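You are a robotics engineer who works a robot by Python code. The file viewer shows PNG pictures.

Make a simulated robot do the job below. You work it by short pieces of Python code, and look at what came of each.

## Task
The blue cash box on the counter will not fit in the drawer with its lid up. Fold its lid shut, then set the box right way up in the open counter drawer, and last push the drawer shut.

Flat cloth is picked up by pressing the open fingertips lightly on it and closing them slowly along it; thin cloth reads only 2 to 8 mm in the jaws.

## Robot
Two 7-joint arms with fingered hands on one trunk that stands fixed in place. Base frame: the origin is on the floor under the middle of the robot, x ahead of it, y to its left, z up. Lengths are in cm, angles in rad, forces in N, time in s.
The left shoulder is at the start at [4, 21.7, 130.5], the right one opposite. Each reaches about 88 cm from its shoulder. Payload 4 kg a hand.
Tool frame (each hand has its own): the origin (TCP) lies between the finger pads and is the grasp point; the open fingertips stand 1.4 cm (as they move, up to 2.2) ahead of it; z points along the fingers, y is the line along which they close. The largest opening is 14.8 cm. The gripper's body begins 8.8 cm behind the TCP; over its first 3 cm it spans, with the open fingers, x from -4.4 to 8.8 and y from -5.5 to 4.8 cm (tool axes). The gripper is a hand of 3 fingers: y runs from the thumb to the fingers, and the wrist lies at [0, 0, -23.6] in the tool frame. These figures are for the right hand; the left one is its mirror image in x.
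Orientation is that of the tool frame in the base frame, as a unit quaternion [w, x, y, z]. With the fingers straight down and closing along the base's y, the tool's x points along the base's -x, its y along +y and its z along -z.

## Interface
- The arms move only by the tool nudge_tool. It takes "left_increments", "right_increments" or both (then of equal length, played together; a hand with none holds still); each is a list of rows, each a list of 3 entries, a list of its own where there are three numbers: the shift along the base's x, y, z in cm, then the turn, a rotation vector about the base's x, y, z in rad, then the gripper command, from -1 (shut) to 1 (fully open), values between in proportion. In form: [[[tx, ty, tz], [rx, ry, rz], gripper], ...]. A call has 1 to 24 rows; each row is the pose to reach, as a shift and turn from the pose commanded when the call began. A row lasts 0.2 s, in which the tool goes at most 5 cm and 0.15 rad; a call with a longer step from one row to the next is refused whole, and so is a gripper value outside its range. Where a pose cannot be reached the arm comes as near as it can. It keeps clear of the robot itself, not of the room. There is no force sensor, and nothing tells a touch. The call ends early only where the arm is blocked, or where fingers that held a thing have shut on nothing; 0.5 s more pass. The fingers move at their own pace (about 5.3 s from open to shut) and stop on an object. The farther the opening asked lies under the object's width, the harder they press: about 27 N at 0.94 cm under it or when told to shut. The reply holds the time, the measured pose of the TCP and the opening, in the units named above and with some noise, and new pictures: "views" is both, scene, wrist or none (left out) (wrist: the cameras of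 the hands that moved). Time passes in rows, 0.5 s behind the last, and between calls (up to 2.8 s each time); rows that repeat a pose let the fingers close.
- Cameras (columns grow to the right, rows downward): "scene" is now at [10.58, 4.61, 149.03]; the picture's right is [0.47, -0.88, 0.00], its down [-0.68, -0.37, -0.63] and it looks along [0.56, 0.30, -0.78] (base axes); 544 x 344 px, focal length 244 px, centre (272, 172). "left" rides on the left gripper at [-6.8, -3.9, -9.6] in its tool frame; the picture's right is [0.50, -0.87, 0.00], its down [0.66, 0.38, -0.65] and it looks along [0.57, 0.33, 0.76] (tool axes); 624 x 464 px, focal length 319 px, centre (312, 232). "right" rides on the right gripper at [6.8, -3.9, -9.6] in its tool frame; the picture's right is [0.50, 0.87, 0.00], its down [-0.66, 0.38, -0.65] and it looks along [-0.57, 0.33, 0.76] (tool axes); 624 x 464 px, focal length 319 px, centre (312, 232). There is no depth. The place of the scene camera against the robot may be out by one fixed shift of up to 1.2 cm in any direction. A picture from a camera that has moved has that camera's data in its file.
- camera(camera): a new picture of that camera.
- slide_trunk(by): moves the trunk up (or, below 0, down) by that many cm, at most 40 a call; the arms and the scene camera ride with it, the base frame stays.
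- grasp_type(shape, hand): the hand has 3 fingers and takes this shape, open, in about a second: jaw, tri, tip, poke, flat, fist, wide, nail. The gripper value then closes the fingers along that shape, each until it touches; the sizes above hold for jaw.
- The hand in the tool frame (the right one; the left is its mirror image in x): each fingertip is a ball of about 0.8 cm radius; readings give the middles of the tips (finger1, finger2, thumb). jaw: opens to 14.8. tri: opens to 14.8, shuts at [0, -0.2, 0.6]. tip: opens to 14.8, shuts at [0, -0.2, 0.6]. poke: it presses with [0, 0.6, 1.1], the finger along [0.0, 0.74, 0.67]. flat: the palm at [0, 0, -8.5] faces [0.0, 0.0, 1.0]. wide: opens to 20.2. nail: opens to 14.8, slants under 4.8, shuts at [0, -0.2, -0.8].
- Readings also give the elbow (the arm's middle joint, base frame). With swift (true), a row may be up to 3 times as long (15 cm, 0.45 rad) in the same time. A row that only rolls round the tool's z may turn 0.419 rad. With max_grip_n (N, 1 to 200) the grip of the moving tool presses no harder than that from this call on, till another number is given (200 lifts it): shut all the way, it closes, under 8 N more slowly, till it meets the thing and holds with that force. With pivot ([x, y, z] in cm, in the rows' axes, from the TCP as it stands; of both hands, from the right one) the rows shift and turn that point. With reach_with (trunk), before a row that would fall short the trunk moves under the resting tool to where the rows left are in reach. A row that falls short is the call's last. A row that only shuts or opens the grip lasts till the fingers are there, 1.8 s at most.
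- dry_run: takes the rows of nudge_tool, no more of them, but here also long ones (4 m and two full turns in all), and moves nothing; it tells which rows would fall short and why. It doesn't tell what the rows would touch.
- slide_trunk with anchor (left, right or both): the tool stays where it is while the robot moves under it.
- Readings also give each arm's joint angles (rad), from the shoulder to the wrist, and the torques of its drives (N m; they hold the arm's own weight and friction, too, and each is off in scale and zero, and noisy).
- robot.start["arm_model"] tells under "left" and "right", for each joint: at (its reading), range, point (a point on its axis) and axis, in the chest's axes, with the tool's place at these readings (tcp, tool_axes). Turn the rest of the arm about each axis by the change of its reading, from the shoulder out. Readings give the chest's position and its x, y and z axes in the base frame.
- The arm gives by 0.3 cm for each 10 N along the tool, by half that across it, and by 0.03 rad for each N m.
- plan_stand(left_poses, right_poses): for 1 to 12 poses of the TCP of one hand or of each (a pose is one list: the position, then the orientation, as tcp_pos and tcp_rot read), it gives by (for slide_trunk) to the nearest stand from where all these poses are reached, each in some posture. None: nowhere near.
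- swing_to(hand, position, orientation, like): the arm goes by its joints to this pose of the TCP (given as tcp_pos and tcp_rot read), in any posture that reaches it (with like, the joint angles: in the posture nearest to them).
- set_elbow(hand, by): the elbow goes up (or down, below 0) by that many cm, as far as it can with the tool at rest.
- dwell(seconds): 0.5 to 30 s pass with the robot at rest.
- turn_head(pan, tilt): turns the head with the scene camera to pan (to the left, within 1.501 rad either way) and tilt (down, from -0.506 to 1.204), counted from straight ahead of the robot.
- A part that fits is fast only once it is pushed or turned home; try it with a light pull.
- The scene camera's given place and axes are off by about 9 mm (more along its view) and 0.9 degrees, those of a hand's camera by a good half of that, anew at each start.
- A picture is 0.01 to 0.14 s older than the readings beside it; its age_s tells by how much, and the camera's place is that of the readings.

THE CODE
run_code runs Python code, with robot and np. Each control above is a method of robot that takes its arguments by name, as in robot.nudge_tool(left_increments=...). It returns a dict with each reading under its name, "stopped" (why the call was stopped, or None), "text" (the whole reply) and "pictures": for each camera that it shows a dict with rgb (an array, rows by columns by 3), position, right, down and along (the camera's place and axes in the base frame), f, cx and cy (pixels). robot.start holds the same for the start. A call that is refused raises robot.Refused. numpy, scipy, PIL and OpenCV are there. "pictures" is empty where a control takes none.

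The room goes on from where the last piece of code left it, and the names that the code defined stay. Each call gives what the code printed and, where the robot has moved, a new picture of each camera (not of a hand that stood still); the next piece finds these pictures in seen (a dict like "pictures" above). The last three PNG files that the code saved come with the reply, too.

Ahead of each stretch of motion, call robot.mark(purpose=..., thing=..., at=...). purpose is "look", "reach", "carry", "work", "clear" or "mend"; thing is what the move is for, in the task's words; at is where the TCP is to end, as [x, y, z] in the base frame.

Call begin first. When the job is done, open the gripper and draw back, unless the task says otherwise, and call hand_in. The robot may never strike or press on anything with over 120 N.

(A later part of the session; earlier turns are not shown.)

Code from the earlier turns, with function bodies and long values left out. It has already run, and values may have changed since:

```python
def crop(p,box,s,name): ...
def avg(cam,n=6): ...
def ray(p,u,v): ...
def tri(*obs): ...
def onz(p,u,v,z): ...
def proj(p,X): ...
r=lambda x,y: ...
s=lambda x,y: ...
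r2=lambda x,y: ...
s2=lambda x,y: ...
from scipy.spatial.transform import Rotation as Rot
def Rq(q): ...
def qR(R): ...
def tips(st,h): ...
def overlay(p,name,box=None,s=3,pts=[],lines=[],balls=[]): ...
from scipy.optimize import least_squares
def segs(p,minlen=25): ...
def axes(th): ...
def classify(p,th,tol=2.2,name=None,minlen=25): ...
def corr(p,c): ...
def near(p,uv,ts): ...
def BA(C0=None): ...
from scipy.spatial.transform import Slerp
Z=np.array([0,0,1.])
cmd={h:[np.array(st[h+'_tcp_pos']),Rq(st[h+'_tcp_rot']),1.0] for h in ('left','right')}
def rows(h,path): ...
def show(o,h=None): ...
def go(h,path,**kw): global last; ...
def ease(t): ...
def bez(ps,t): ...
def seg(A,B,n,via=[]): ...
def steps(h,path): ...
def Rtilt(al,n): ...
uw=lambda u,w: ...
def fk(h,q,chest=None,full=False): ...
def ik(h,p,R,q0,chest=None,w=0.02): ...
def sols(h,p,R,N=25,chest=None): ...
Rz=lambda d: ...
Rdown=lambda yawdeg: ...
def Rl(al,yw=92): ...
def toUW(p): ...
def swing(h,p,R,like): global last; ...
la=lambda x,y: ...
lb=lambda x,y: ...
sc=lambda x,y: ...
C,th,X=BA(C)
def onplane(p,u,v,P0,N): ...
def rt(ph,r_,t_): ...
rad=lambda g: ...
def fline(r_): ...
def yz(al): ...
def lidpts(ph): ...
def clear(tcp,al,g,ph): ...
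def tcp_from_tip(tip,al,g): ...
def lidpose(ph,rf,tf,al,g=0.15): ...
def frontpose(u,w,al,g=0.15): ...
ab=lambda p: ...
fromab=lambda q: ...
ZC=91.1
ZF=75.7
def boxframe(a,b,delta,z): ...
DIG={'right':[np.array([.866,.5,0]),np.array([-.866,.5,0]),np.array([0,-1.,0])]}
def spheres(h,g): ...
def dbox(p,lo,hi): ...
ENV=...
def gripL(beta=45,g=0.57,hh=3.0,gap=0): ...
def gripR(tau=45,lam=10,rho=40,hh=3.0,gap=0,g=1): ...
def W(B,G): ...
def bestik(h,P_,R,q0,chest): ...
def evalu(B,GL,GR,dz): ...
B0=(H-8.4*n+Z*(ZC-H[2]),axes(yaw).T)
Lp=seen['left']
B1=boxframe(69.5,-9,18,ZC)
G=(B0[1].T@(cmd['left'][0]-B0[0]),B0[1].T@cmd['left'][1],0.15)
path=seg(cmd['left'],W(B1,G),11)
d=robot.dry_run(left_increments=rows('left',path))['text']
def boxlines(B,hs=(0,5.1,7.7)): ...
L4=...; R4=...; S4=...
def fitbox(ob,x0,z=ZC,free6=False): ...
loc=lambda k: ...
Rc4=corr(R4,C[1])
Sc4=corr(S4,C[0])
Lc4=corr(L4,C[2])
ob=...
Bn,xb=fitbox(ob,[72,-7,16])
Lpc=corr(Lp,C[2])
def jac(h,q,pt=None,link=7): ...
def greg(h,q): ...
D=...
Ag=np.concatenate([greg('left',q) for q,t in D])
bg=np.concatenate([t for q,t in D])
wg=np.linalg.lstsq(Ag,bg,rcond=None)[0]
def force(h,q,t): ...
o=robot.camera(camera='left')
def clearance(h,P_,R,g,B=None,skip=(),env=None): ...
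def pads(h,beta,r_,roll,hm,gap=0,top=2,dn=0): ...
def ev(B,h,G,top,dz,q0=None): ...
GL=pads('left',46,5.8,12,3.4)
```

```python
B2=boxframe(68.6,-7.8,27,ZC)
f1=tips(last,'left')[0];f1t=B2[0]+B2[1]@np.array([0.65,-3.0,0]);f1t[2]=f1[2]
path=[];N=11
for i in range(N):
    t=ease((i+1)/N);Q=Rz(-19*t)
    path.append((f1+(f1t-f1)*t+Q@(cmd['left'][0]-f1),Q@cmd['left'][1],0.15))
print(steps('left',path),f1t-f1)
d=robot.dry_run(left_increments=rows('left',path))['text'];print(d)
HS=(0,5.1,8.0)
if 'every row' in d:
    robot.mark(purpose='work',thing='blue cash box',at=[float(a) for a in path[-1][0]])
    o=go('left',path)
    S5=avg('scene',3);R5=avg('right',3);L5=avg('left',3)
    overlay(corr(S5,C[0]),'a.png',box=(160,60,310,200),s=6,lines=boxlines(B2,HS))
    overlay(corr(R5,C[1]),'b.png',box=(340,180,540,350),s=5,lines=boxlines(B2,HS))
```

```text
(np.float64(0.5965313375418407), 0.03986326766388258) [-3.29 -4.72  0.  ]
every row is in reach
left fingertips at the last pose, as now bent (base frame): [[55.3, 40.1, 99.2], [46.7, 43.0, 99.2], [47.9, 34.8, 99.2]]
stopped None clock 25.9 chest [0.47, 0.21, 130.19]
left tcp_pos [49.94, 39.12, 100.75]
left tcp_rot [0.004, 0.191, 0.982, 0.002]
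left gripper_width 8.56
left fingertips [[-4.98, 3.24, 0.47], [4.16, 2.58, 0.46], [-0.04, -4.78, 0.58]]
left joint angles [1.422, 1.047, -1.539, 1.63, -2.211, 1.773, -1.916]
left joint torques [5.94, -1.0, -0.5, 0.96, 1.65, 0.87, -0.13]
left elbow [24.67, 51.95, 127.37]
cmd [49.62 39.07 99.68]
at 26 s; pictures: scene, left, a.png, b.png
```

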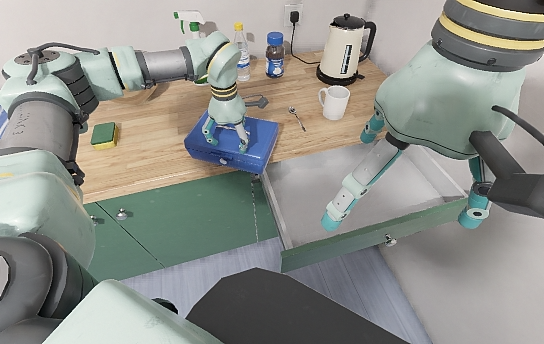

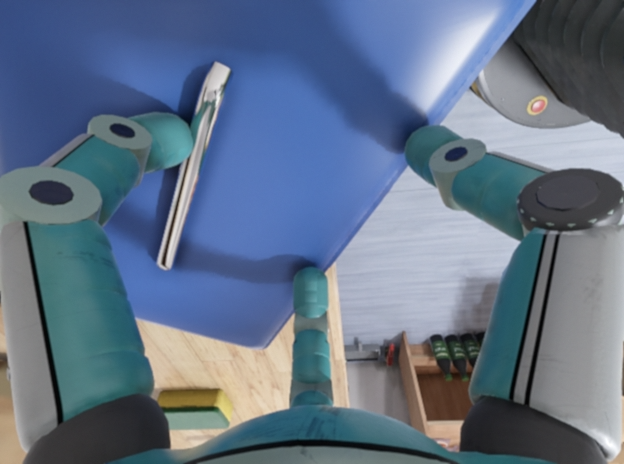

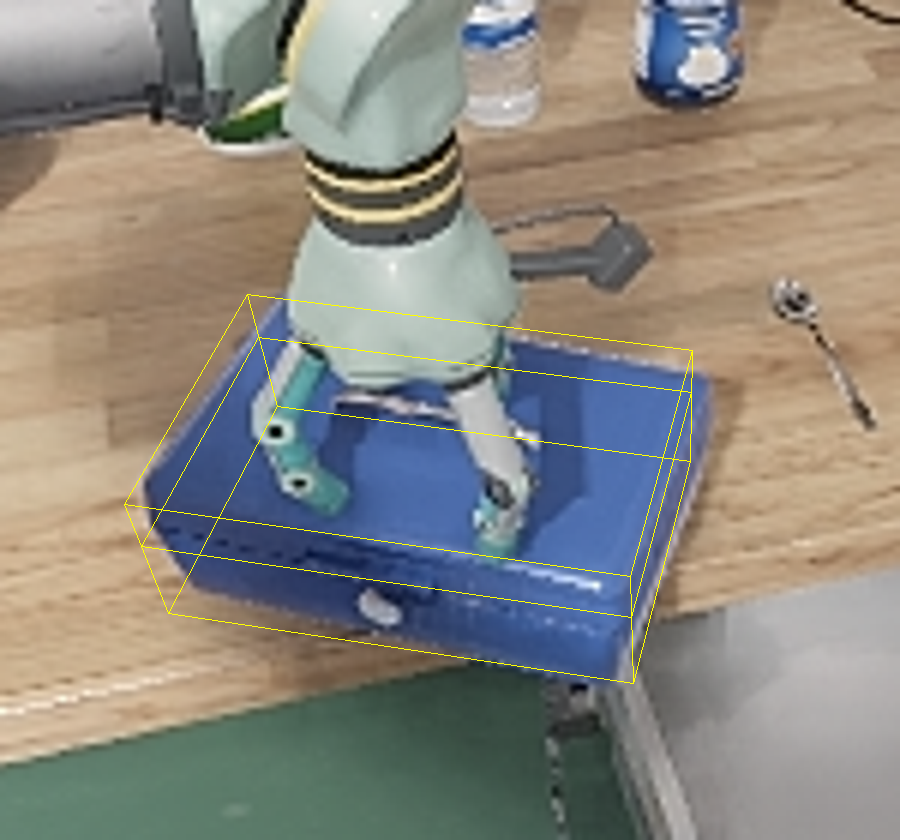

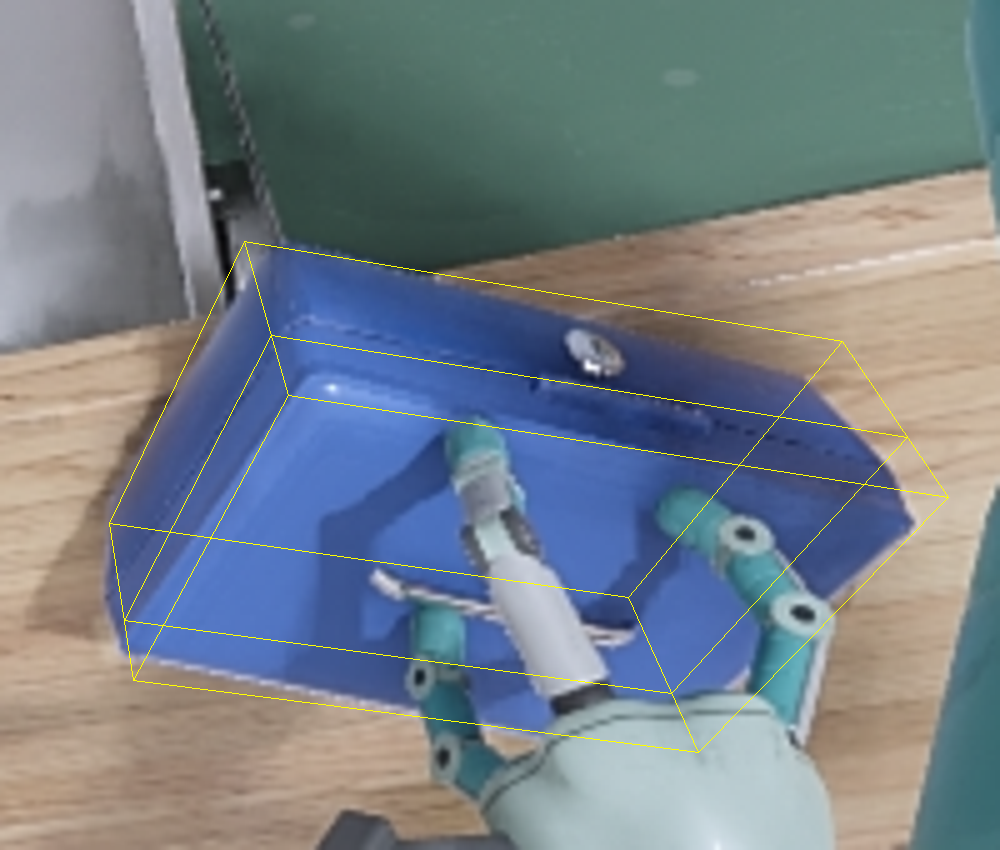

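```python
Rc5=corr(R5,C[1]);Sc5=corr(S5,C[0]);Lc5=corr(L5,C[2])
hl=[B0[1].T@(onz(Lpc,*uv,99.5)-B0[0]) for uv in [(355,35),(235,251)]]
lidFL=Bn[1].T@(onz(Lc4,263,348,98.8)-Bn[0]);print(lidFL)
ob=[(Rc5,(340+593/5,180+353/5),loc('lock')),(Rc5,(340+806/5,180+381/5),loc('botL')),(Sc5,(160+378/6,60+607/6),loc('lock')),(Sc5,(160+183/6,60+584/6),loc('botL')),
(Lc5,(222,65),hl[0]),(Lc5,(165,267),hl[1]),(Lc5,(265,348),lidFL)]
Bp,xb=fitbox(ob,[69,-8,33])
overlay(Rc5,'a.png',box=(340,180,540,350),s=5,lines=boxlines(Bp,HS))
print('drag',force('left',last['left_joint angles'],last['left_joint torques']))
Bd=boxframe(49,-37.8,18,ZF)
GR=pads('right',41,6.2,22,3.9,top=1);print([GR[0]+GR[1]@(d*6.2+.6*Z) for d in DIG['right']])
for B,dz in ((Bp,-17),(Bp,-24),(Bd,-24),(Bd,-32)): ev(B,'right',GR,1,dz,np.array([1.5,0,-1.4,.7,-2,1.3,1.0]))
for beta,r_,roll,hm in [(39,6.5,8,3.7),(39,6.5,13,3.8)]:
    GL=pads('left',beta,r_,roll,hm);print([GL[0]+GL[1]@(d*r_+.6*Z) for d in DIG['left']])
    for B,dz in ((Bp,0),(Bp,-17),(Bp,-24),(Bd,-24),(Bd,-32)): ev(B,'left',GL,2,dz)
```

```text
[-8.26 10.9   7.7 ]
box [68.71 -8.27 34.63] res [ 0.3 -0.8  1.2 -0.2 -0.5  0.2  0.9  0.   0.   0.6 -1.1 -1.8  1.1 -0.1]
drag [-0.74  3.76 19.54  0.27 -1.29  0.13]
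[array([ -4.98, -13.1 ,   1.89]), array([-2.29, -6.08,  9.56]), array([  4.98, -13.1 ,   5.91])]
   right reach 60.3 [ 1.57 -0.26 -1.55  0.93 -1.68  0.94  1.08] err 0.00 elb [ 20.61 -33.98 113.36] {'counter': (4.9, 'd0j5'), 'box': (0.6, 'd1j5')}
   right reach 60.7 [ 1.71 -0.27 -1.54  0.89 -1.56  1.01  1.04] err 0.00 elb [ 20.53 -33.35 111.31] {'counter': (4.9, 'd0j5'), 'box': (0.6, 'd1j5')}
   right reach 63.2 [ 1.35  0.21 -1.21  0.61 -1.66  1.62 -0.3 ] err 0.00 elb [  9.36 -46.83  99.54] {'dfront': (1.8, 'palm'), 'dfloor': (1.1, 'd0j5'), 'box': (0.6, 'd1j5')}
   right reach 62.7 [ 1.47  0.24 -1.22  0.68 -1.66  1.7  -0.22] err 0.00 elb [  8.9  -47.86  95.84] {'dfront': (1.8, 'palm'), 'dfloor': (1.1, 'd0j5'), 'box': (0.6, 'd1j5')}
[array([ 5.57, 13.1 ,  4.48]), array([-5.57, 13.1 ,  2.92]), array([-0.85,  5.52,  9.78])]
   left reach 64.5 [ 1.18  0.91 -1.27  0.28 -1.59  1.93 -2.8 ] err 0.04 elb [ 53.75  15.06 121.88] {'counter': (2.1, 'd1j5'), 'box': (0.1, 'd2j5')}
   left reach 62.8 [ 1.56  1.1  -1.43  0.66 -1.7   2.09 -2.53] err 0.00 elb [ 53.84  20.95 113.58] {'counter': (2.1, 'd1j5'), 'box': (0.1, 'd2j5')}
   left reach 63.5 [ 1.83  1.05 -1.72  0.57 -1.66  2.22 -2.6 ] err 0.00 elb [ 53.81  19.59 111.25] {'counter': (2.1, 'd1j5'), 'box': (0.1, 'd2j5')}
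   left reach 44.1 [ 1.09  0.9  -1.09  1.85 -2.12  1.23 -0.64] err 0.00 elb [53.28 15.28 96.16] {'counter': (2.4, 'cam'), 'dleft': (1.4, 'd1j1'), 'dfloor': (2.1, 'd1j5'), 'box': (0.1, 'd2j5')}
   left reach 43.7 [ 1.21  0.88 -0.99  1.86 -2.11  1.45 -0.67] err 0.00 elb [54.06 14.07 91.  ] {'counter': (2.4, 'cam'), 'dleft': (1.4, 'd1j1'), 'dfloor': (2.1, 'd1j5'), 'box': (0.1, 'd2j5')}
[array([ 5.48, 13.1 ,  5.07]), array([-5.48, 13.1 ,  2.53]), array([-1.38,  5.52,  9.78])]
   left reach 63.2 [ 1.03  1.04 -1.06  0.6  -1.56  1.74 -2.62] err 0.00 elb [ 52.67  20.67 121.1 ] {'counter': (1.7, 'd1j5'), 'box': (0.5, 'd2j5')}
   left reach 61.4 [ 1.45  1.18 -1.25  0.83 -1.69  1.97 -2.43] err 0.00 elb [ 52.98  23.89 112.33] {'counter': (1.7, 'd1j5'), 'box': (0.5, 'd2j5')}
   left reach 62.0 [ 1.66  1.15 -1.32  0.76 -1.82  2.16 -2.48] err 0.00 elb [ 53.28  22.75 108.75] {'counter': (1.7, 'd1j5'), 'box': (0.5, 'd2j5')}
   left reach 42.5 [ 1.1   0.92 -1.13  1.92 -2.21  1.18 -0.57] err 0.00 elb [53.32 15.91 96.49] {'counter': (3.4, 'd0j2'), 'dleft': (1.1, 'd1j1'), 'dfloor': (1.7, 'd1j5'), 'box': (0.5, 'd2j5')}
   left reach 42.0 [ 1.22  0.91 -1.03  1.94 -2.17  1.4  -0.62] err 0.00 elb [54.12 14.8  91.48] {'counter': (3.4, 'd0j2'), 'dleft': (1.1, 'd1j1'), 'dfloor': (1.7, 'd1j5'), 'box': (0.5, 'd2j5')}
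at 26 s; pictures: a.png
```

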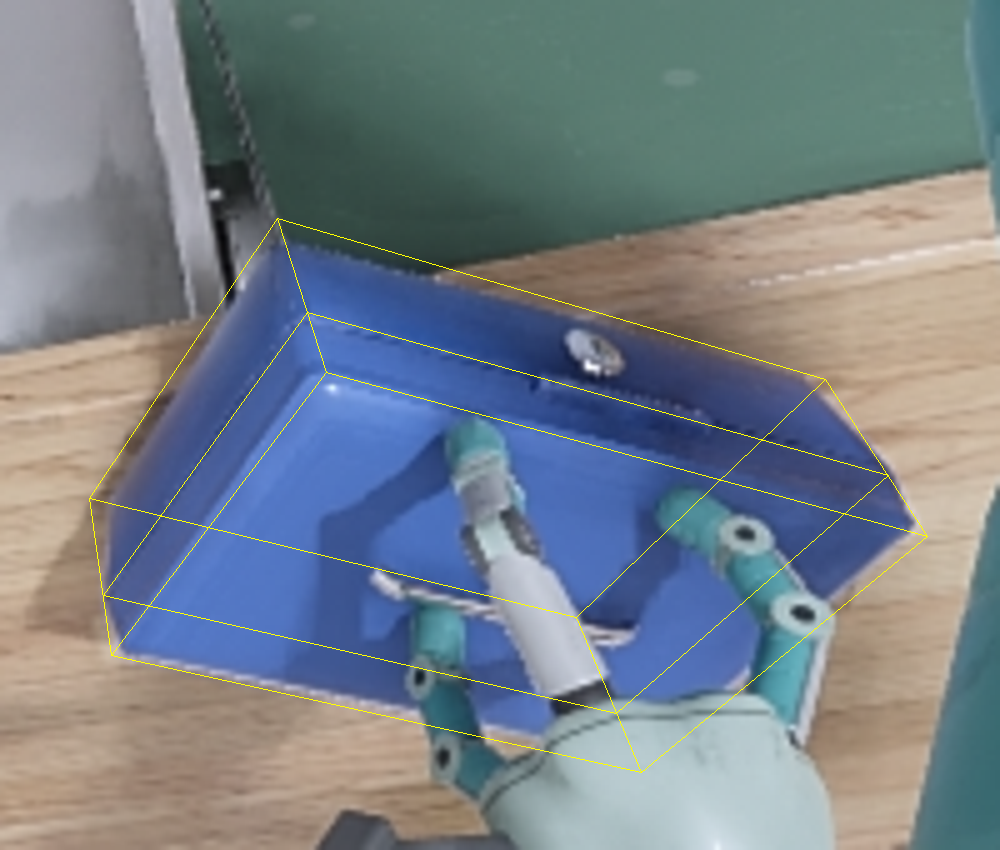

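```python
def go2(pl,pr,**kw):
    global last
    o=robot.nudge_tool(left_increments=rows('left',pl),right_increments=rows('right',pr),**kw)
    for h,path in (('left',pl),('right',pr)): cmd[h]=[np.array(path[-1][0]),path[-1][1],path[-1][2]]
    if o['stopped']: print(o['text'])
    last=o;show(o);print('cmd',cmd['left'][0],cmd['right'][0]);return o
def dry2(pl,pr):
    print(steps('left',pl),steps('right',pr))
    d=robot.dry_run(left_increments=rows('left',pl),right_increments=rows('right',pr))['text'];print(d);return 'every row' in d and 'short' not in d
gL=lambda gap:pads('left',40,6.4,12,3.7,gap)
gR=lambda gap:pads('right',41,6.2,22,4.0,gap,top=1)
def up(P,dz): return (P[0]+Z*dz,P[1],P[2])
hovL=up(W(Bp,gL(1.2)),7);hovR=up(W(Bp,gR(2.0)),24+4)
N=16
pl=seg(cmd['left'],hovL,N,via=[cmd['left'][0]+Z*7,hovL[0]+Z*3-Bp[1][:,1]*3])
# no turn until the tips are off the lid
sl=Slerp([0,1],Rot.from_matrix([cmd['left'][1],hovL[1]]))
pl=[(p,sl(min(1,ease(max(0,(i-2)/(N-3))))).as_matrix(),g if i>2 else .15) for i,(p,R,g) in enumerate(pl)]
pr=seg(cmd['right'],hovR,N)
for a,b in zip(pl,pr): print(Bp[1].T@(a[0]-Bp[0]),clearance('left',*a,Bp),b[0],round(float(np.linalg.norm(b[0]-(a[0]-23.6*a[1][:,2]))),1))
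ok=dry2(pl,pr)
```

```text
[-5.35 -2.78  9.18] {'box': (-0.9, 'd0j5')} [ 32.     2.67 127.09] 40.6
[-5.29 -2.63  9.99] {'box': (-0.4, 'd0j5')} [ 33.04   3.86 127.02] 39.2
[-5.15 -2.28 10.92] {'box': (0.5, 'd0j5')} [ 34.37   5.36 126.92] 37.6
[-4.9  -1.66 11.88] {'box': (1.5, 'd0j5')} [ 35.93   7.12 126.81] 36.5
[-4.55 -0.74 12.79] {'box': (2.4, 'd0j5')} [ 37.67   9.1  126.69] 35.9
[-4.08  0.48 13.58] {'box': (3.3, 'd0j5')} [ 39.56  11.24 126.56] 35.6
[-3.53  1.95 14.2 ] {'box': (3.7, 'd1j5')} [ 41.54  13.48 126.42] 35.8
[-2.94  3.59 14.62] {'box': (3.8, 'd1j5')} [ 43.56  15.78 126.27] 36.3
[-2.35  5.28 14.84] {'box': (3.7, 'd1j5')} [ 45.59  18.08 126.13] 37.0
[-1.8   6.93 14.87] {'box': (3.4, 'd1j5')} [ 47.57  20.32 125.99] 37.8
[-1.33  8.43 14.73] {'box': (3.0, 'd1j5')} [ 49.46  22.46 125.86] 38.6
[-0.98  9.71 14.46] {'box': (2.5, 'd1j5')} [ 51.2   24.44 125.73] 39.3
[-0.73 10.72 14.12] {'box': (2.1, 'd1j5')} [ 52.76  26.2  125.62] 39.9
[-0.59 11.46 13.75] {'box': (1.9, 'd1j5')} [ 54.09  27.7  125.53] 40.4
[-0.54 11.95 13.41] {'box': (1.7, 'd1j5')} [ 55.13  28.89 125.46] 40.7
[-0.52 12.23 13.16] {'box': (1.6, 'd1j5')} [ 55.85  29.7  125.41] 40.8
(np.float64(1.8089173348416545), 0.08826573740796667) (np.float64(3.0664281868372214), 0.12856880012155253)
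every row is in reach
left fingertips at the last pose, as now bent (base frame): [[56.6, 57.8, 102.9], [47.7, 55.7, 101.4], [51.8, 50.6, 106.8]]
right fingertips at the last pose, as now bent (base frame): [[50.9, 26.0, 119.9], [52.7, 35.7, 130.1], [63.9, 28.4, 125.2]]
at 26 s; pictures: scene
```

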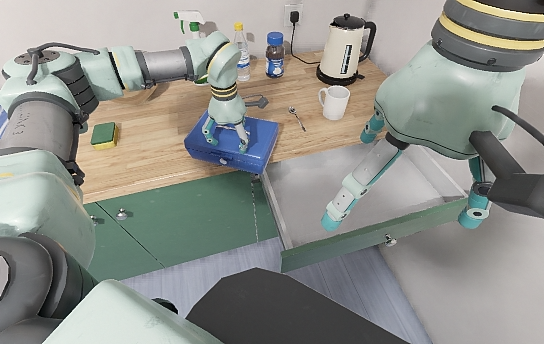

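```python
hovL=up(W(Bp,gL(1.3)),3)
pl=seg(cmd['left'],hovL,N,via=[cmd['left'][0]+Z*8,hovL[0]+Z*9+Bp[1][:,1]*0.3])
sl=Slerp([0,1],Rot.from_matrix([cmd['left'][1],hovL[1]]))
pl=[(p,sl(min(1,ease(max(0,(i-2)/(N-3))))).as_matrix(),g if i>2 else .15) for i,(p,R,g) in enumerate(pl)]
cl=[clearance('left',*a,Bp) for a in pl];print(cl)
if dry2(pl,pr) and min(c.get('box',(9,))[0] for c in cl[4:])>0.8:
    robot.mark(purpose='reach',thing='blue cash box',at=[float(a) for a in W(Bp,gL(0))[0]])
    o=go2(pl,pr)
```

```text
[{'box': (-0.9, 'd0j5')}, {'box': (-0.2, 'd0j5')}, {'box': (0.9, 'd0j5')}, {'box': (2.0, 'd0j5')}, {'box': (3.1, 'd0j5')}, {'box': (4.0, 'd0j5')}, {'box': (4.5, 'd1j5')}, {'box': (4.4, 'd1j5')}, {'box': (4.1, 'd1j5')}, {'box': (3.4, 'd1j5')}, {'box': (2.5, 'd1j5')}, {'box': (1.9, 'd1j5')}, {'box': (1.5, 'd1j5')}, {'box': (1.5, 'd0j5')}, {'box': (1.3, 'd0j5')}, {'counter': (4.7, 'd1j5'), 'box': (1.3, 'd1j5')}]
(np.float64(1.9930541462759506), 0.08826573740796667) (np.float64(3.0664281868372214), 0.12856880012155253)
every row is in reach
left fingertips at the last pose, as now bent (base frame): [[56.6, 57.9, 98.9], [47.7, 55.8, 97.4], [51.8, 50.7, 102.8]]
right fingertips at the last pose, as now bent (base frame): [[50.9, 26.0, 119.9], [52.7, 35.7, 130.1], [63.9, 28.4, 125.2]]
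stopped None clock 30.4 chest [0.59, 0.4, 130.3]
left tcp_pos [51.57, 54.8, 100.3]
left tcp_rot [0.126, -0.049, 0.934, -0.33]
left gripper_width 11.14
left fingertips [[-5.48, 3.12, 0.64], [5.47, 3.23, 0.69], [0.04, -6.34, 0.55]]
left joint angles [1.183, 1.08, -1.29, 0.583, -1.461, 1.806, -2.651]
left joint torques [12.87, 6.97, 3.22, -0.48, 0.7, 0.3, -0.05]
left elbow [22.59, 52.53, 123.59]
right tcp_pos [55.71, 29.65, 125.46]
right tcp_rot [0.307, -0.583, 0.713, 0.238]
right gripper_width 10.62
right fingertips [[5.28, 3.11, 0.63], [-5.28, 3.08, 0.63], [0.02, -6.15, 0.59]]
right joint angles [1.66, -0.218, -1.246, 0.981, -1.908, 1.269, 1.031]
right joint torques [16.37, 0.35, 4.61, 0.67, 0.37, -0.14, 0.1]
right elbow [38.76, -10.9, 134.59]
cmd [ 51.63  54.84 100.26] [ 55.85  29.7  125.41]
at 30 s; pictures: scene, right, left
```

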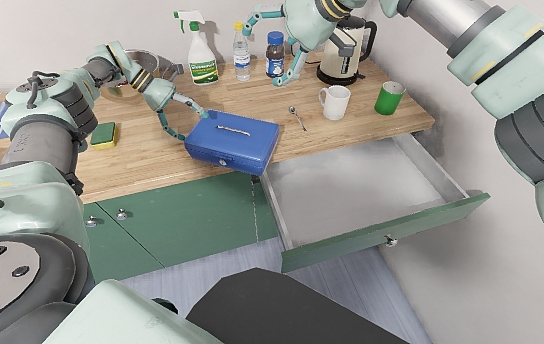

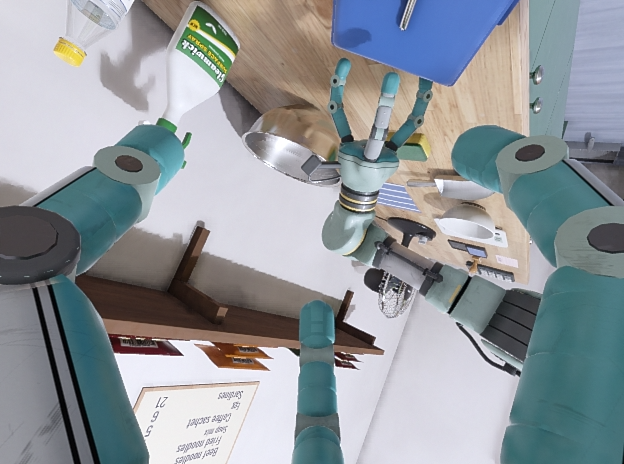

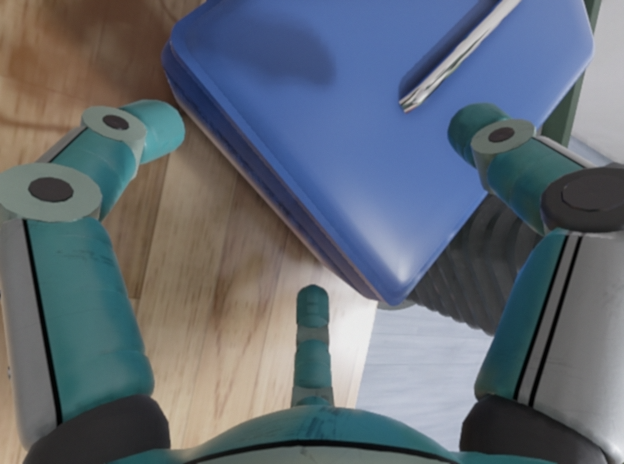

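```python
S6=avg('scene',4);R6=avg('right',3);L6=avg('left',3);st6=last
def trunk(by,anchor=None):
    global last
    z0=last['chest position'][2]
    o=robot.slide_trunk(by=by,**({'anchor':anchor} if anchor else {}))
    print(o['text'][:300]);last=o;show(o)
    for h in ('left','right'):
        if anchor not in (h,'both'): cmd[h][0]=cmd[h][0]+Z*by
        print(h,'meas-cmd',np.array(o[h+'_tcp_pos'])-cmd[h][0])
    return o
robot.mark(purpose='reach',thing='blue cash box',at=[float(a) for a in cmd['right'][0]-Z*24])
o=trunk(-24,'left')
S7=avg('scene',4);R7=avg('right',3);L7=avg('left',3);st7=last
overlay(corr(S7,C[0]),'a.png',s=2.5,lines=boxlines(Bp,HS)+boxlines(Bd,HS))
overlay(corr(R7,C[1]),'b.png',s=2,lines=boxlines(Bp,HS),balls=[(t,.8) for t in tips(last,'right')+tips(last,'left')])
overlay(corr(L7,C[2]),'c.png',s=2,lines=boxlines(Bp,HS),balls=[(t,.8) for t in tips(last,'right')+tips(last,'left')])
```

```text
clock: 34.5
left_tcp_pos: [51.59, 54.78, 100.47]
left_tcp_rot: [0.127, -0.049, 0.934, -0.33]
left_gripper_width: 11.14
left_shape: jaw
left_fingertips: [[-5.48, 3.12, 0.64], [5.47, 3.23, 0.69], [0.04, -6.34, 0.55]]
left_joint angles: [1.824, 1.093, -1.485, 0.592, -1.873, 2.321, -2.639]
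left_joint to
stopped None clock 34.5 chest [0.53, 0.39, 106.5]
left tcp_pos [51.59, 54.78, 100.47]
left tcp_rot [0.127, -0.049, 0.934, -0.33]
left gripper_width 11.14
left fingertips [[-5.48, 3.12, 0.64], [5.47, 3.23, 0.69], [0.04, -6.34, 0.55]]
left joint angles [1.824, 1.093, -1.485, 0.592, -1.873, 2.321, -2.639]
left joint torques [12.99, -5.44, 3.28, 0.29, 0.67, 0.31, -0.1]
left elbow [22.97, 52.5, 111.74]
right tcp_pos [55.66, 29.53, 101.59]
right tcp_rot [0.307, -0.583, 0.713, 0.238]
right gripper_width 10.62
right fingertips [[5.28, 3.11, 0.63], [-5.28, 3.08, 0.63], [0.02, -6.15, 0.59]]
right joint angles [1.649, -0.22, -1.234, 0.981, -1.925, 1.276, 1.028]
right joint torques [15.6, -0.34, 4.46, 0.59, 0.25, -0.28, 0.1]
right elbow [38.65, -10.52, 110.12]
left meas-cmd [-0.04 -0.06  0.21]
right meas-cmd [-0.19 -0.17  0.18]
at 34 s; pictures: scene, right, a.png, b.png, c.png
```

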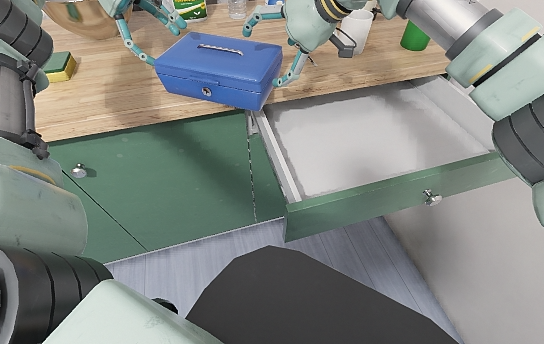

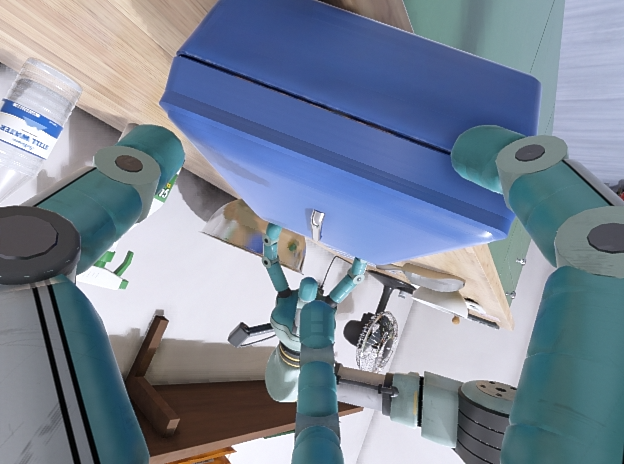

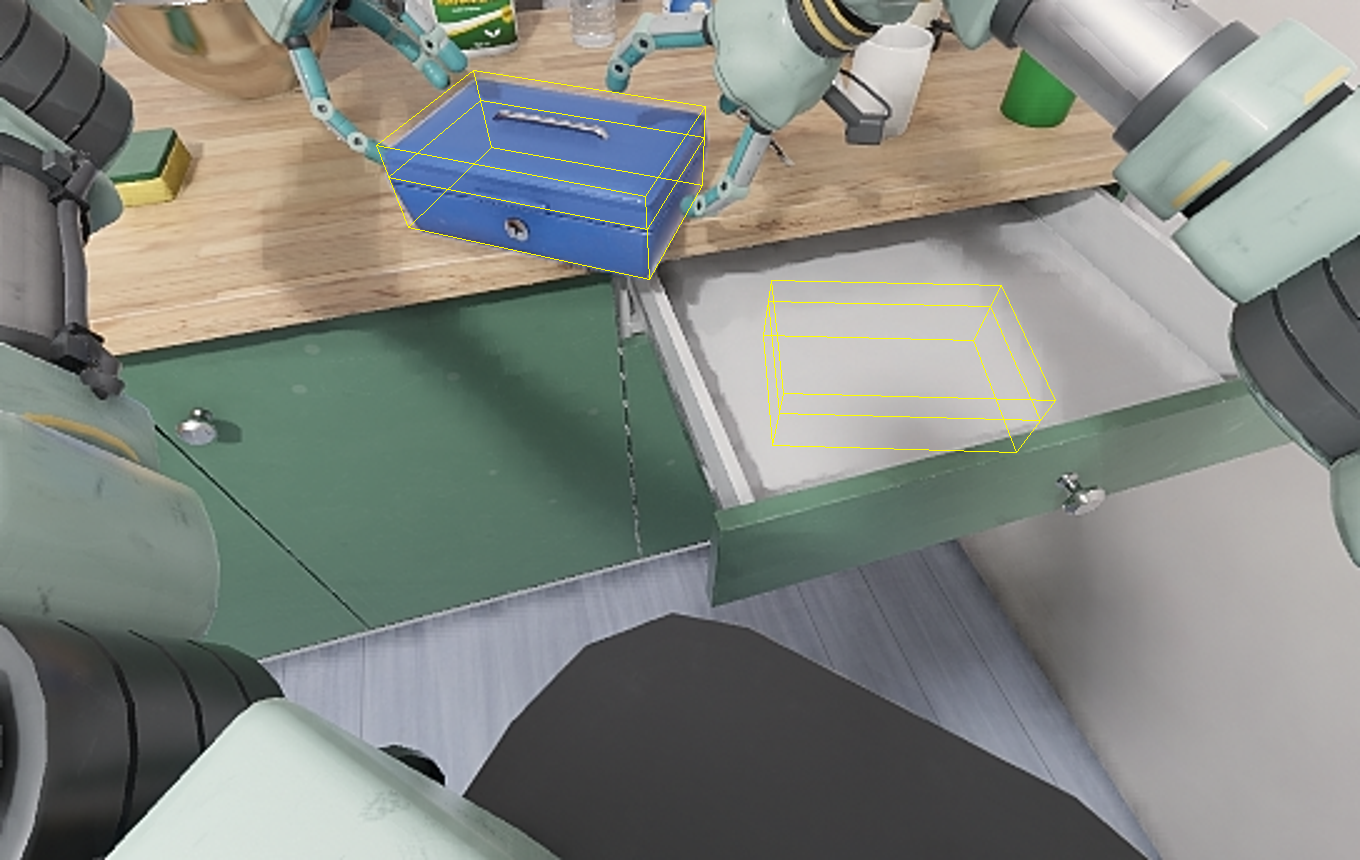

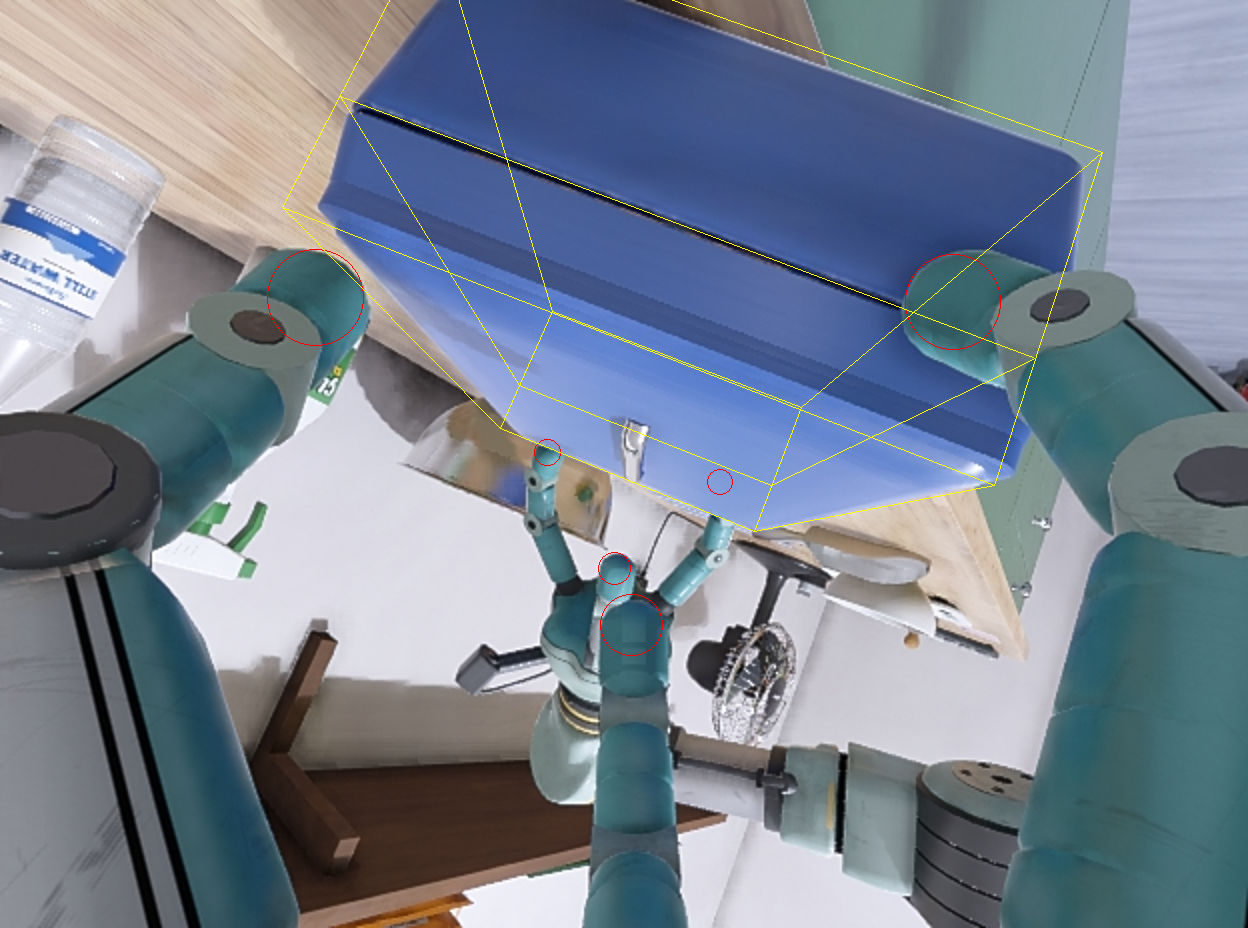

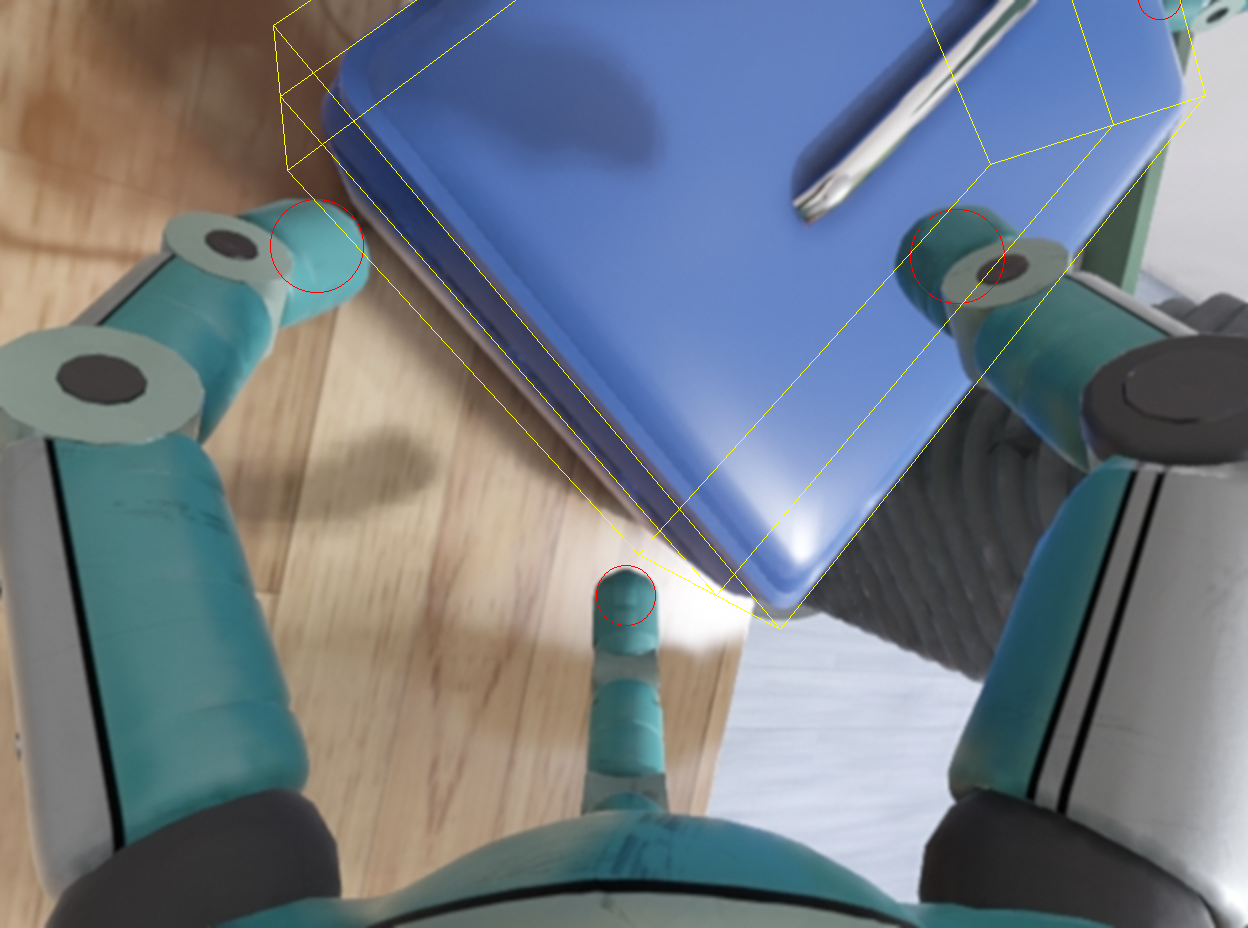

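```python
Sc6=corr(S6,C[0]);Sc7=corr(S7,C[0])
crop(S6,(240,120,500,285),5,'a.png');crop(S7,(240,60,530,250),5,'b.png')
```

```text
at 34 s; pictures: a.png, b.png
```

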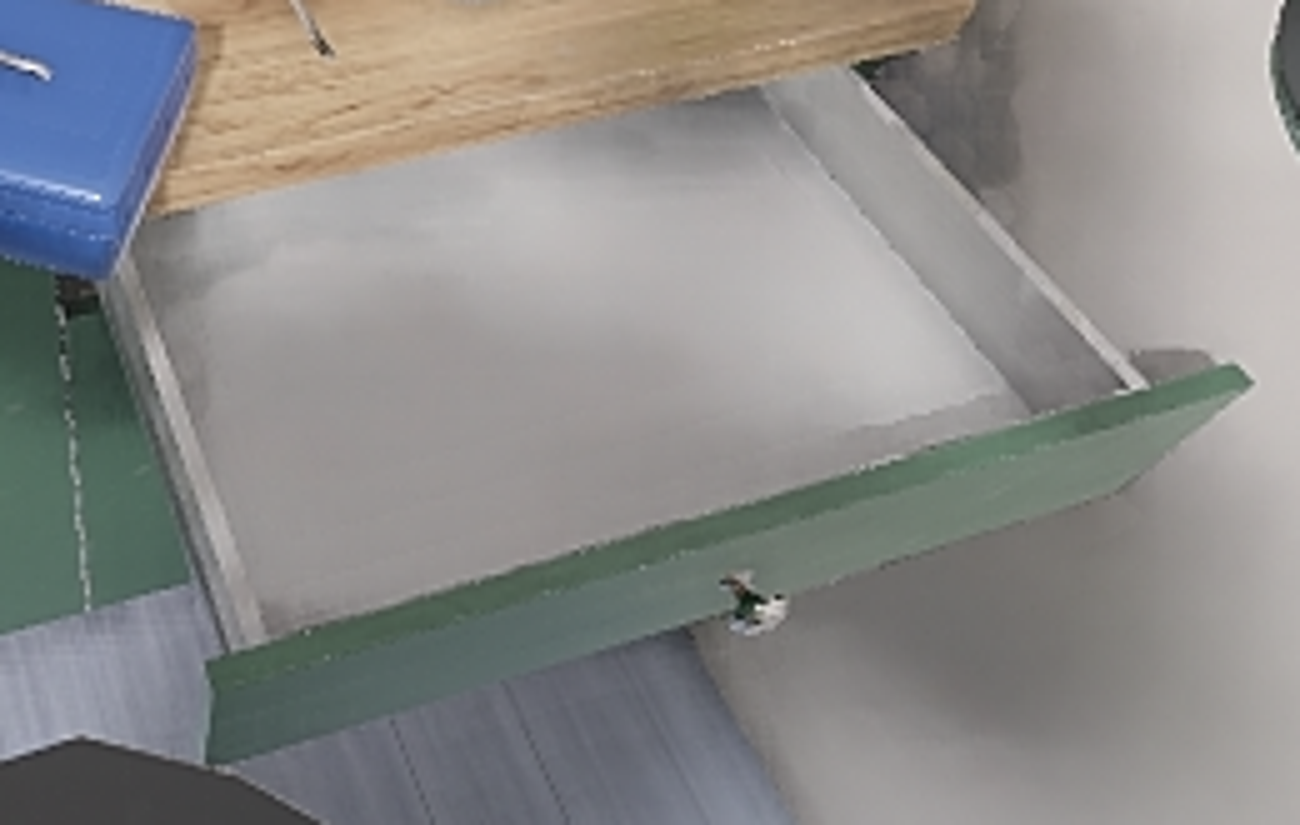

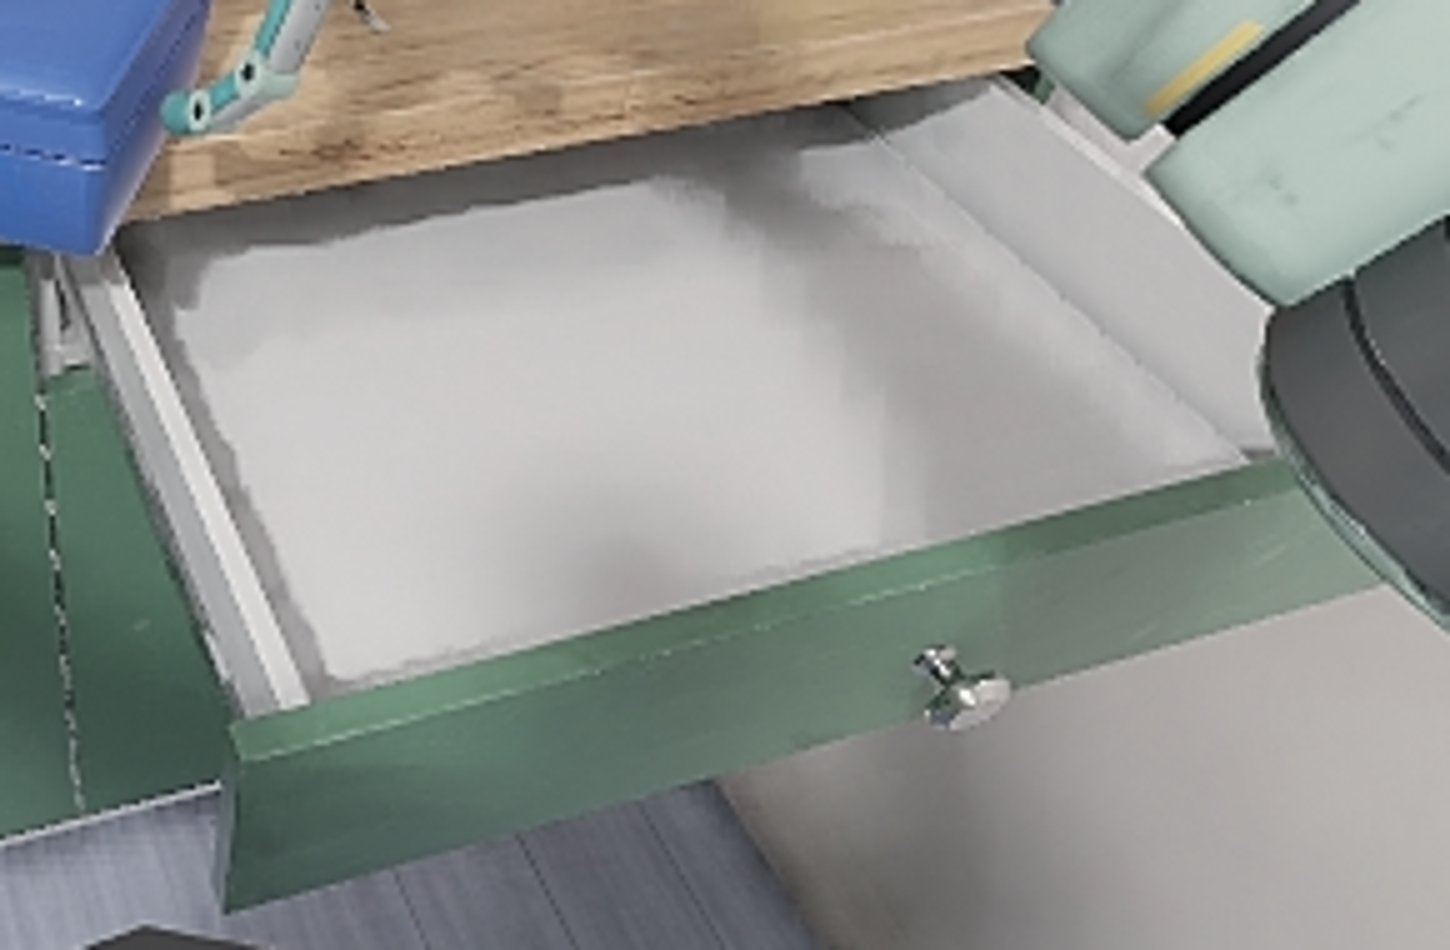

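```python
p6=lambda x,y:(Sc6,240+x/5,120+y/5);p7=lambda x,y:(Sc7,240+x/5,60+y/5)
for k,(a,b) in dict(TLin=((206,661),(232,725)),TLout=((211,690),(239,765)),BL=((206,766),(226,914)),knob=((762,614),(972,704)),knobbase=((738,584),(936,660))).items():
    x,e=tri(p6(*a),p7(*b));print(k,ab(x),e)
def triline(ax,*ob):
    o_=[i for i in range(3) if i!=ax];Aa=[];bb=[]
    for q in ob:
        o,d=ray(*q);o=ab(o)[o_];d=ab(d)[o_];nn=np.array([-d[1],d[0]]);nn/=np.linalg.norm(nn);Aa.append(nn);bb.append(nn@o)
    x=np.linalg.lstsq(np.array(Aa),np.array(bb),rcond=None)[0];return x,np.array(Aa)@x-bb
print('floor right',triline(0,p6(860,210),p6(1030,411),p6(800,142),p7(1060,298),p7(1248,461),p7(885,142)))
print('left top in',triline(0,p6(268,638),p6(160,340),p7(309,704),p7(135,300)))
print('right top in',triline(0,p6(1130,389),p6(935,172),p7(1088,162),p7(1140,203)))
print('front top in',triline(1,p6(420,601),p6(900,459),p7(520,650),p7(1000,530)))
print('counter low edge',triline(1,p6(300,185),p6(650,107),p7(430,171),p7(800,107)))
```

```text
TLin [ 33.56 -13.01  86.21] [0.06, 0.06]
TLout [ 32.29 -12.9   85.47] [0.05, 0.05]
BL [ 32.72 -13.34  70.23] [0.04, 0.04]
knob [ 29.42 -46.8   78.85] [0.05, 0.05]
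knobbase [ 31.22 -45.67  80.12] [0.06, 0.06]
floor right (array([-75.18,  75.84]), array([ 0.06, -0.02, -0.04, -0.06, -0.04,  0.1 ]))
left top in (array([-16.98,  83.52]), array([ 0.04, -0.04, -0.01,  0.01]))
right top in (array([-76.23,  82.5 ]), array([-0.13,  0.13,  0.02, -0.02]))
front top in (array([33.48, 86.3 ]), array([ 0.05, -0.05, -0.05,  0.05]))
counter low edge (array([63.19, 86.45]), array([ 0.03, -0.03, -0.02,  0.02]))
at 34 s; pictures: none, as the robot has not moved
```

```python
pl=seg(cmd['left'],W(Bp,gL(0.3)),5,via=[up(W(Bp,gL(1.2)),0.4)])+[W(Bp,gL(g)) for g in (-0.1,-0.45,-0.75,-1.05,-1.3)]
pr=seg(cmd['right'],W(Bp,gR(0.3)),5,via=[up(W(Bp,gR(1.6)),0.4)])+[W(Bp,gR(g)) for g in (-0.1,-0.45,-0.75,-1.05,-1.3)]
def status(B):
    for h in ('left','right'):
        print(h,'tips',*[B[1].T@(t-B[0]) for t in tips(last,h)],'dev',B[1].T@(np.array(last[h+'_tcp_pos'])-cmd[h][0]),'F',B[1].T@force(h,last[h+'_joint angles'],last[h+'_joint torques'])[:3])
status(Bp)
if dry2(pl,pr):
    robot.mark(purpose='reach',thing='blue cash box',at=[float(a) for a in pr[-1][0]])
    o=go2(pl,pr);status(Bp)
```

```text
Traceback (most recent call last):
  File "code32", line 2, in <module>
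    pl=seg(cmd['left'],W(Bp,gL(0.3)),5,via=[up(W(Bp,gL(1.2)),0.4)])+[W(Bp,gL(g)) for g in (-0.1,-0.45,-0.75,-1.05,-1.3)]
       ~~~^^^^^^^^^^^^^^^^^^^^^^^^^^^^^^^^^^^^^^^^^^^^^^^^^^^^^^^^^
  File "code7", line 26, in seg
    return [(bez([A[0]]+via+[B[0]],t),sl(min(t,1)).as_matrix(),A[2]+(B[2]-A[2])*min(t,1)) for t in [ease((i+1)/n) for i in range(n)]]
             ~~~^^^^^^^^^^^^^^^^^^^^^
  File "code7", line 21, in bez
    ps=[np.array(p,float) for p in ps]
        ~~~~~~~~^^^^^^^^^
ValueError: setting an array element with a sequence. The requested array has an inhomogeneous shape after 1 dimensions. The detected shape was (3,) + inhomogeneous part.
at 34 s; pictures: none, as the robot has not moved
```

```python
pl=seg(cmd['left'],W(Bp,gL(0.3)),5,via=[up(W(Bp,gL(1.2)),0.4)[0]])+[W(Bp,gL(g)) for g in (-0.1,-0.45,-0.75,-1.05,-1.3)]
pr=seg(cmd['right'],W(Bp,gR(0.3)),5,via=[up(W(Bp,gR(1.6)),0.4)[0]])+[W(Bp,gR(g)) for g in (-0.1,-0.45,-0.75,-1.05,-1.3)]
def status(B):
    for h in ('left','right'):
        print(h,'tips',*[B[1].T@(t-B[0]) for t in tips(last,h)],'dev',B[1].T@(np.array(last[h+'_tcp_pos'])-cmd[h][0]),'F',B[1].T@force(h,last[h+'_joint angles'],last[h+'_joint torques'])[:3])
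status(Bp)
if dry2(pl,pr):
    robot.mark(purpose='reach',thing='blue cash box',at=[float(a) for a in pr[-1][0]])
    o=go2(pl,pr);status(Bp)
```

```text
left tips [ 5.3  14.25  8.05] [-5.39 14.32  5.7 ] [-1.38  7.07 12.94] dev [-0.05 -0.05  0.21] F [-5.79 -2.8   1.24]
right tips [ -5.18 -15.13   6.21] [-2.48 -8.27 13.77] [  4.7  -15.25  10.18] dev [-0.22 -0.13  0.18] F [-1.72 -2.44  6.1 ]
(np.float64(0.9549683034366289), 1.427358259320047e-16) (np.float64(1.3222533286542117), 2.8326576750634633e-16)
every row is in reach
left fingertips at the last pose, as now bent (base frame): [[57.5, 55.4, 96.0], [47.0, 53.5, 93.7], [52.3, 47.0, 100.9]]
right fingertips at the last pose, as now bent (base frame): [[51.5, 30.2, 93.2], [52.8, 37.5, 100.8], [61.3, 32.0, 97.2]]
stopped None clock 37.0 chest [0.47, 0.28, 106.62]
left tcp_pos [51.87, 52.81, 97.49]
left tcp_rot [0.131, -0.059, 0.936, -0.321]
left gripper_width 11.42
left fingertips [[-5.62, 3.9, 0.51], [5.66, 3.55, 0.5], [0.04, -6.34, 0.55]]
left joint angles [1.677, 1.183, -1.356, 0.855, -1.759, 2.103, -2.37]
left joint torques [12.17, -10.15, 5.32, 4.53, 3.31, 1.77, -0.22]
left elbow [20.34, 54.22, 109.13]
right tcp_pos [55.45, 32.19, 97.5]
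right tcp_rot [0.305, -0.581, 0.719, 0.23]
right gripper_width 10.95
right fingertips [[5.71, 2.88, 0.62], [-5.28, 3.08, 0.63], [-0.04, -6.49, 0.53]]
right joint angles [1.593, -0.295, -1.272, 0.908, -1.958, 1.215, 1.045]
right joint torques [15.02, -9.33, 5.43, 4.58, 2.09, -1.16, -0.05]
right elbow [38.08, -8.1, 108.49]
cmd [52.11 52.28 97.26] [55.25 32.94 97.41]
left tips [ 5.38 13.11  4.76] [-5.7  12.65  2.65] [-1.34  5.01  9.87] dev [-0.14  0.56  0.23] F [-2.69 14.28  2.93]
right tips [ -4.84 -12.86   1.86] [-2.13 -5.54  9.61] [  5.26 -12.81   6.21] dev [ 0.06 -0.78  0.09] F [ -0.08 -15.49   6.86]
at 37 s; pictures: scene, right, left
```

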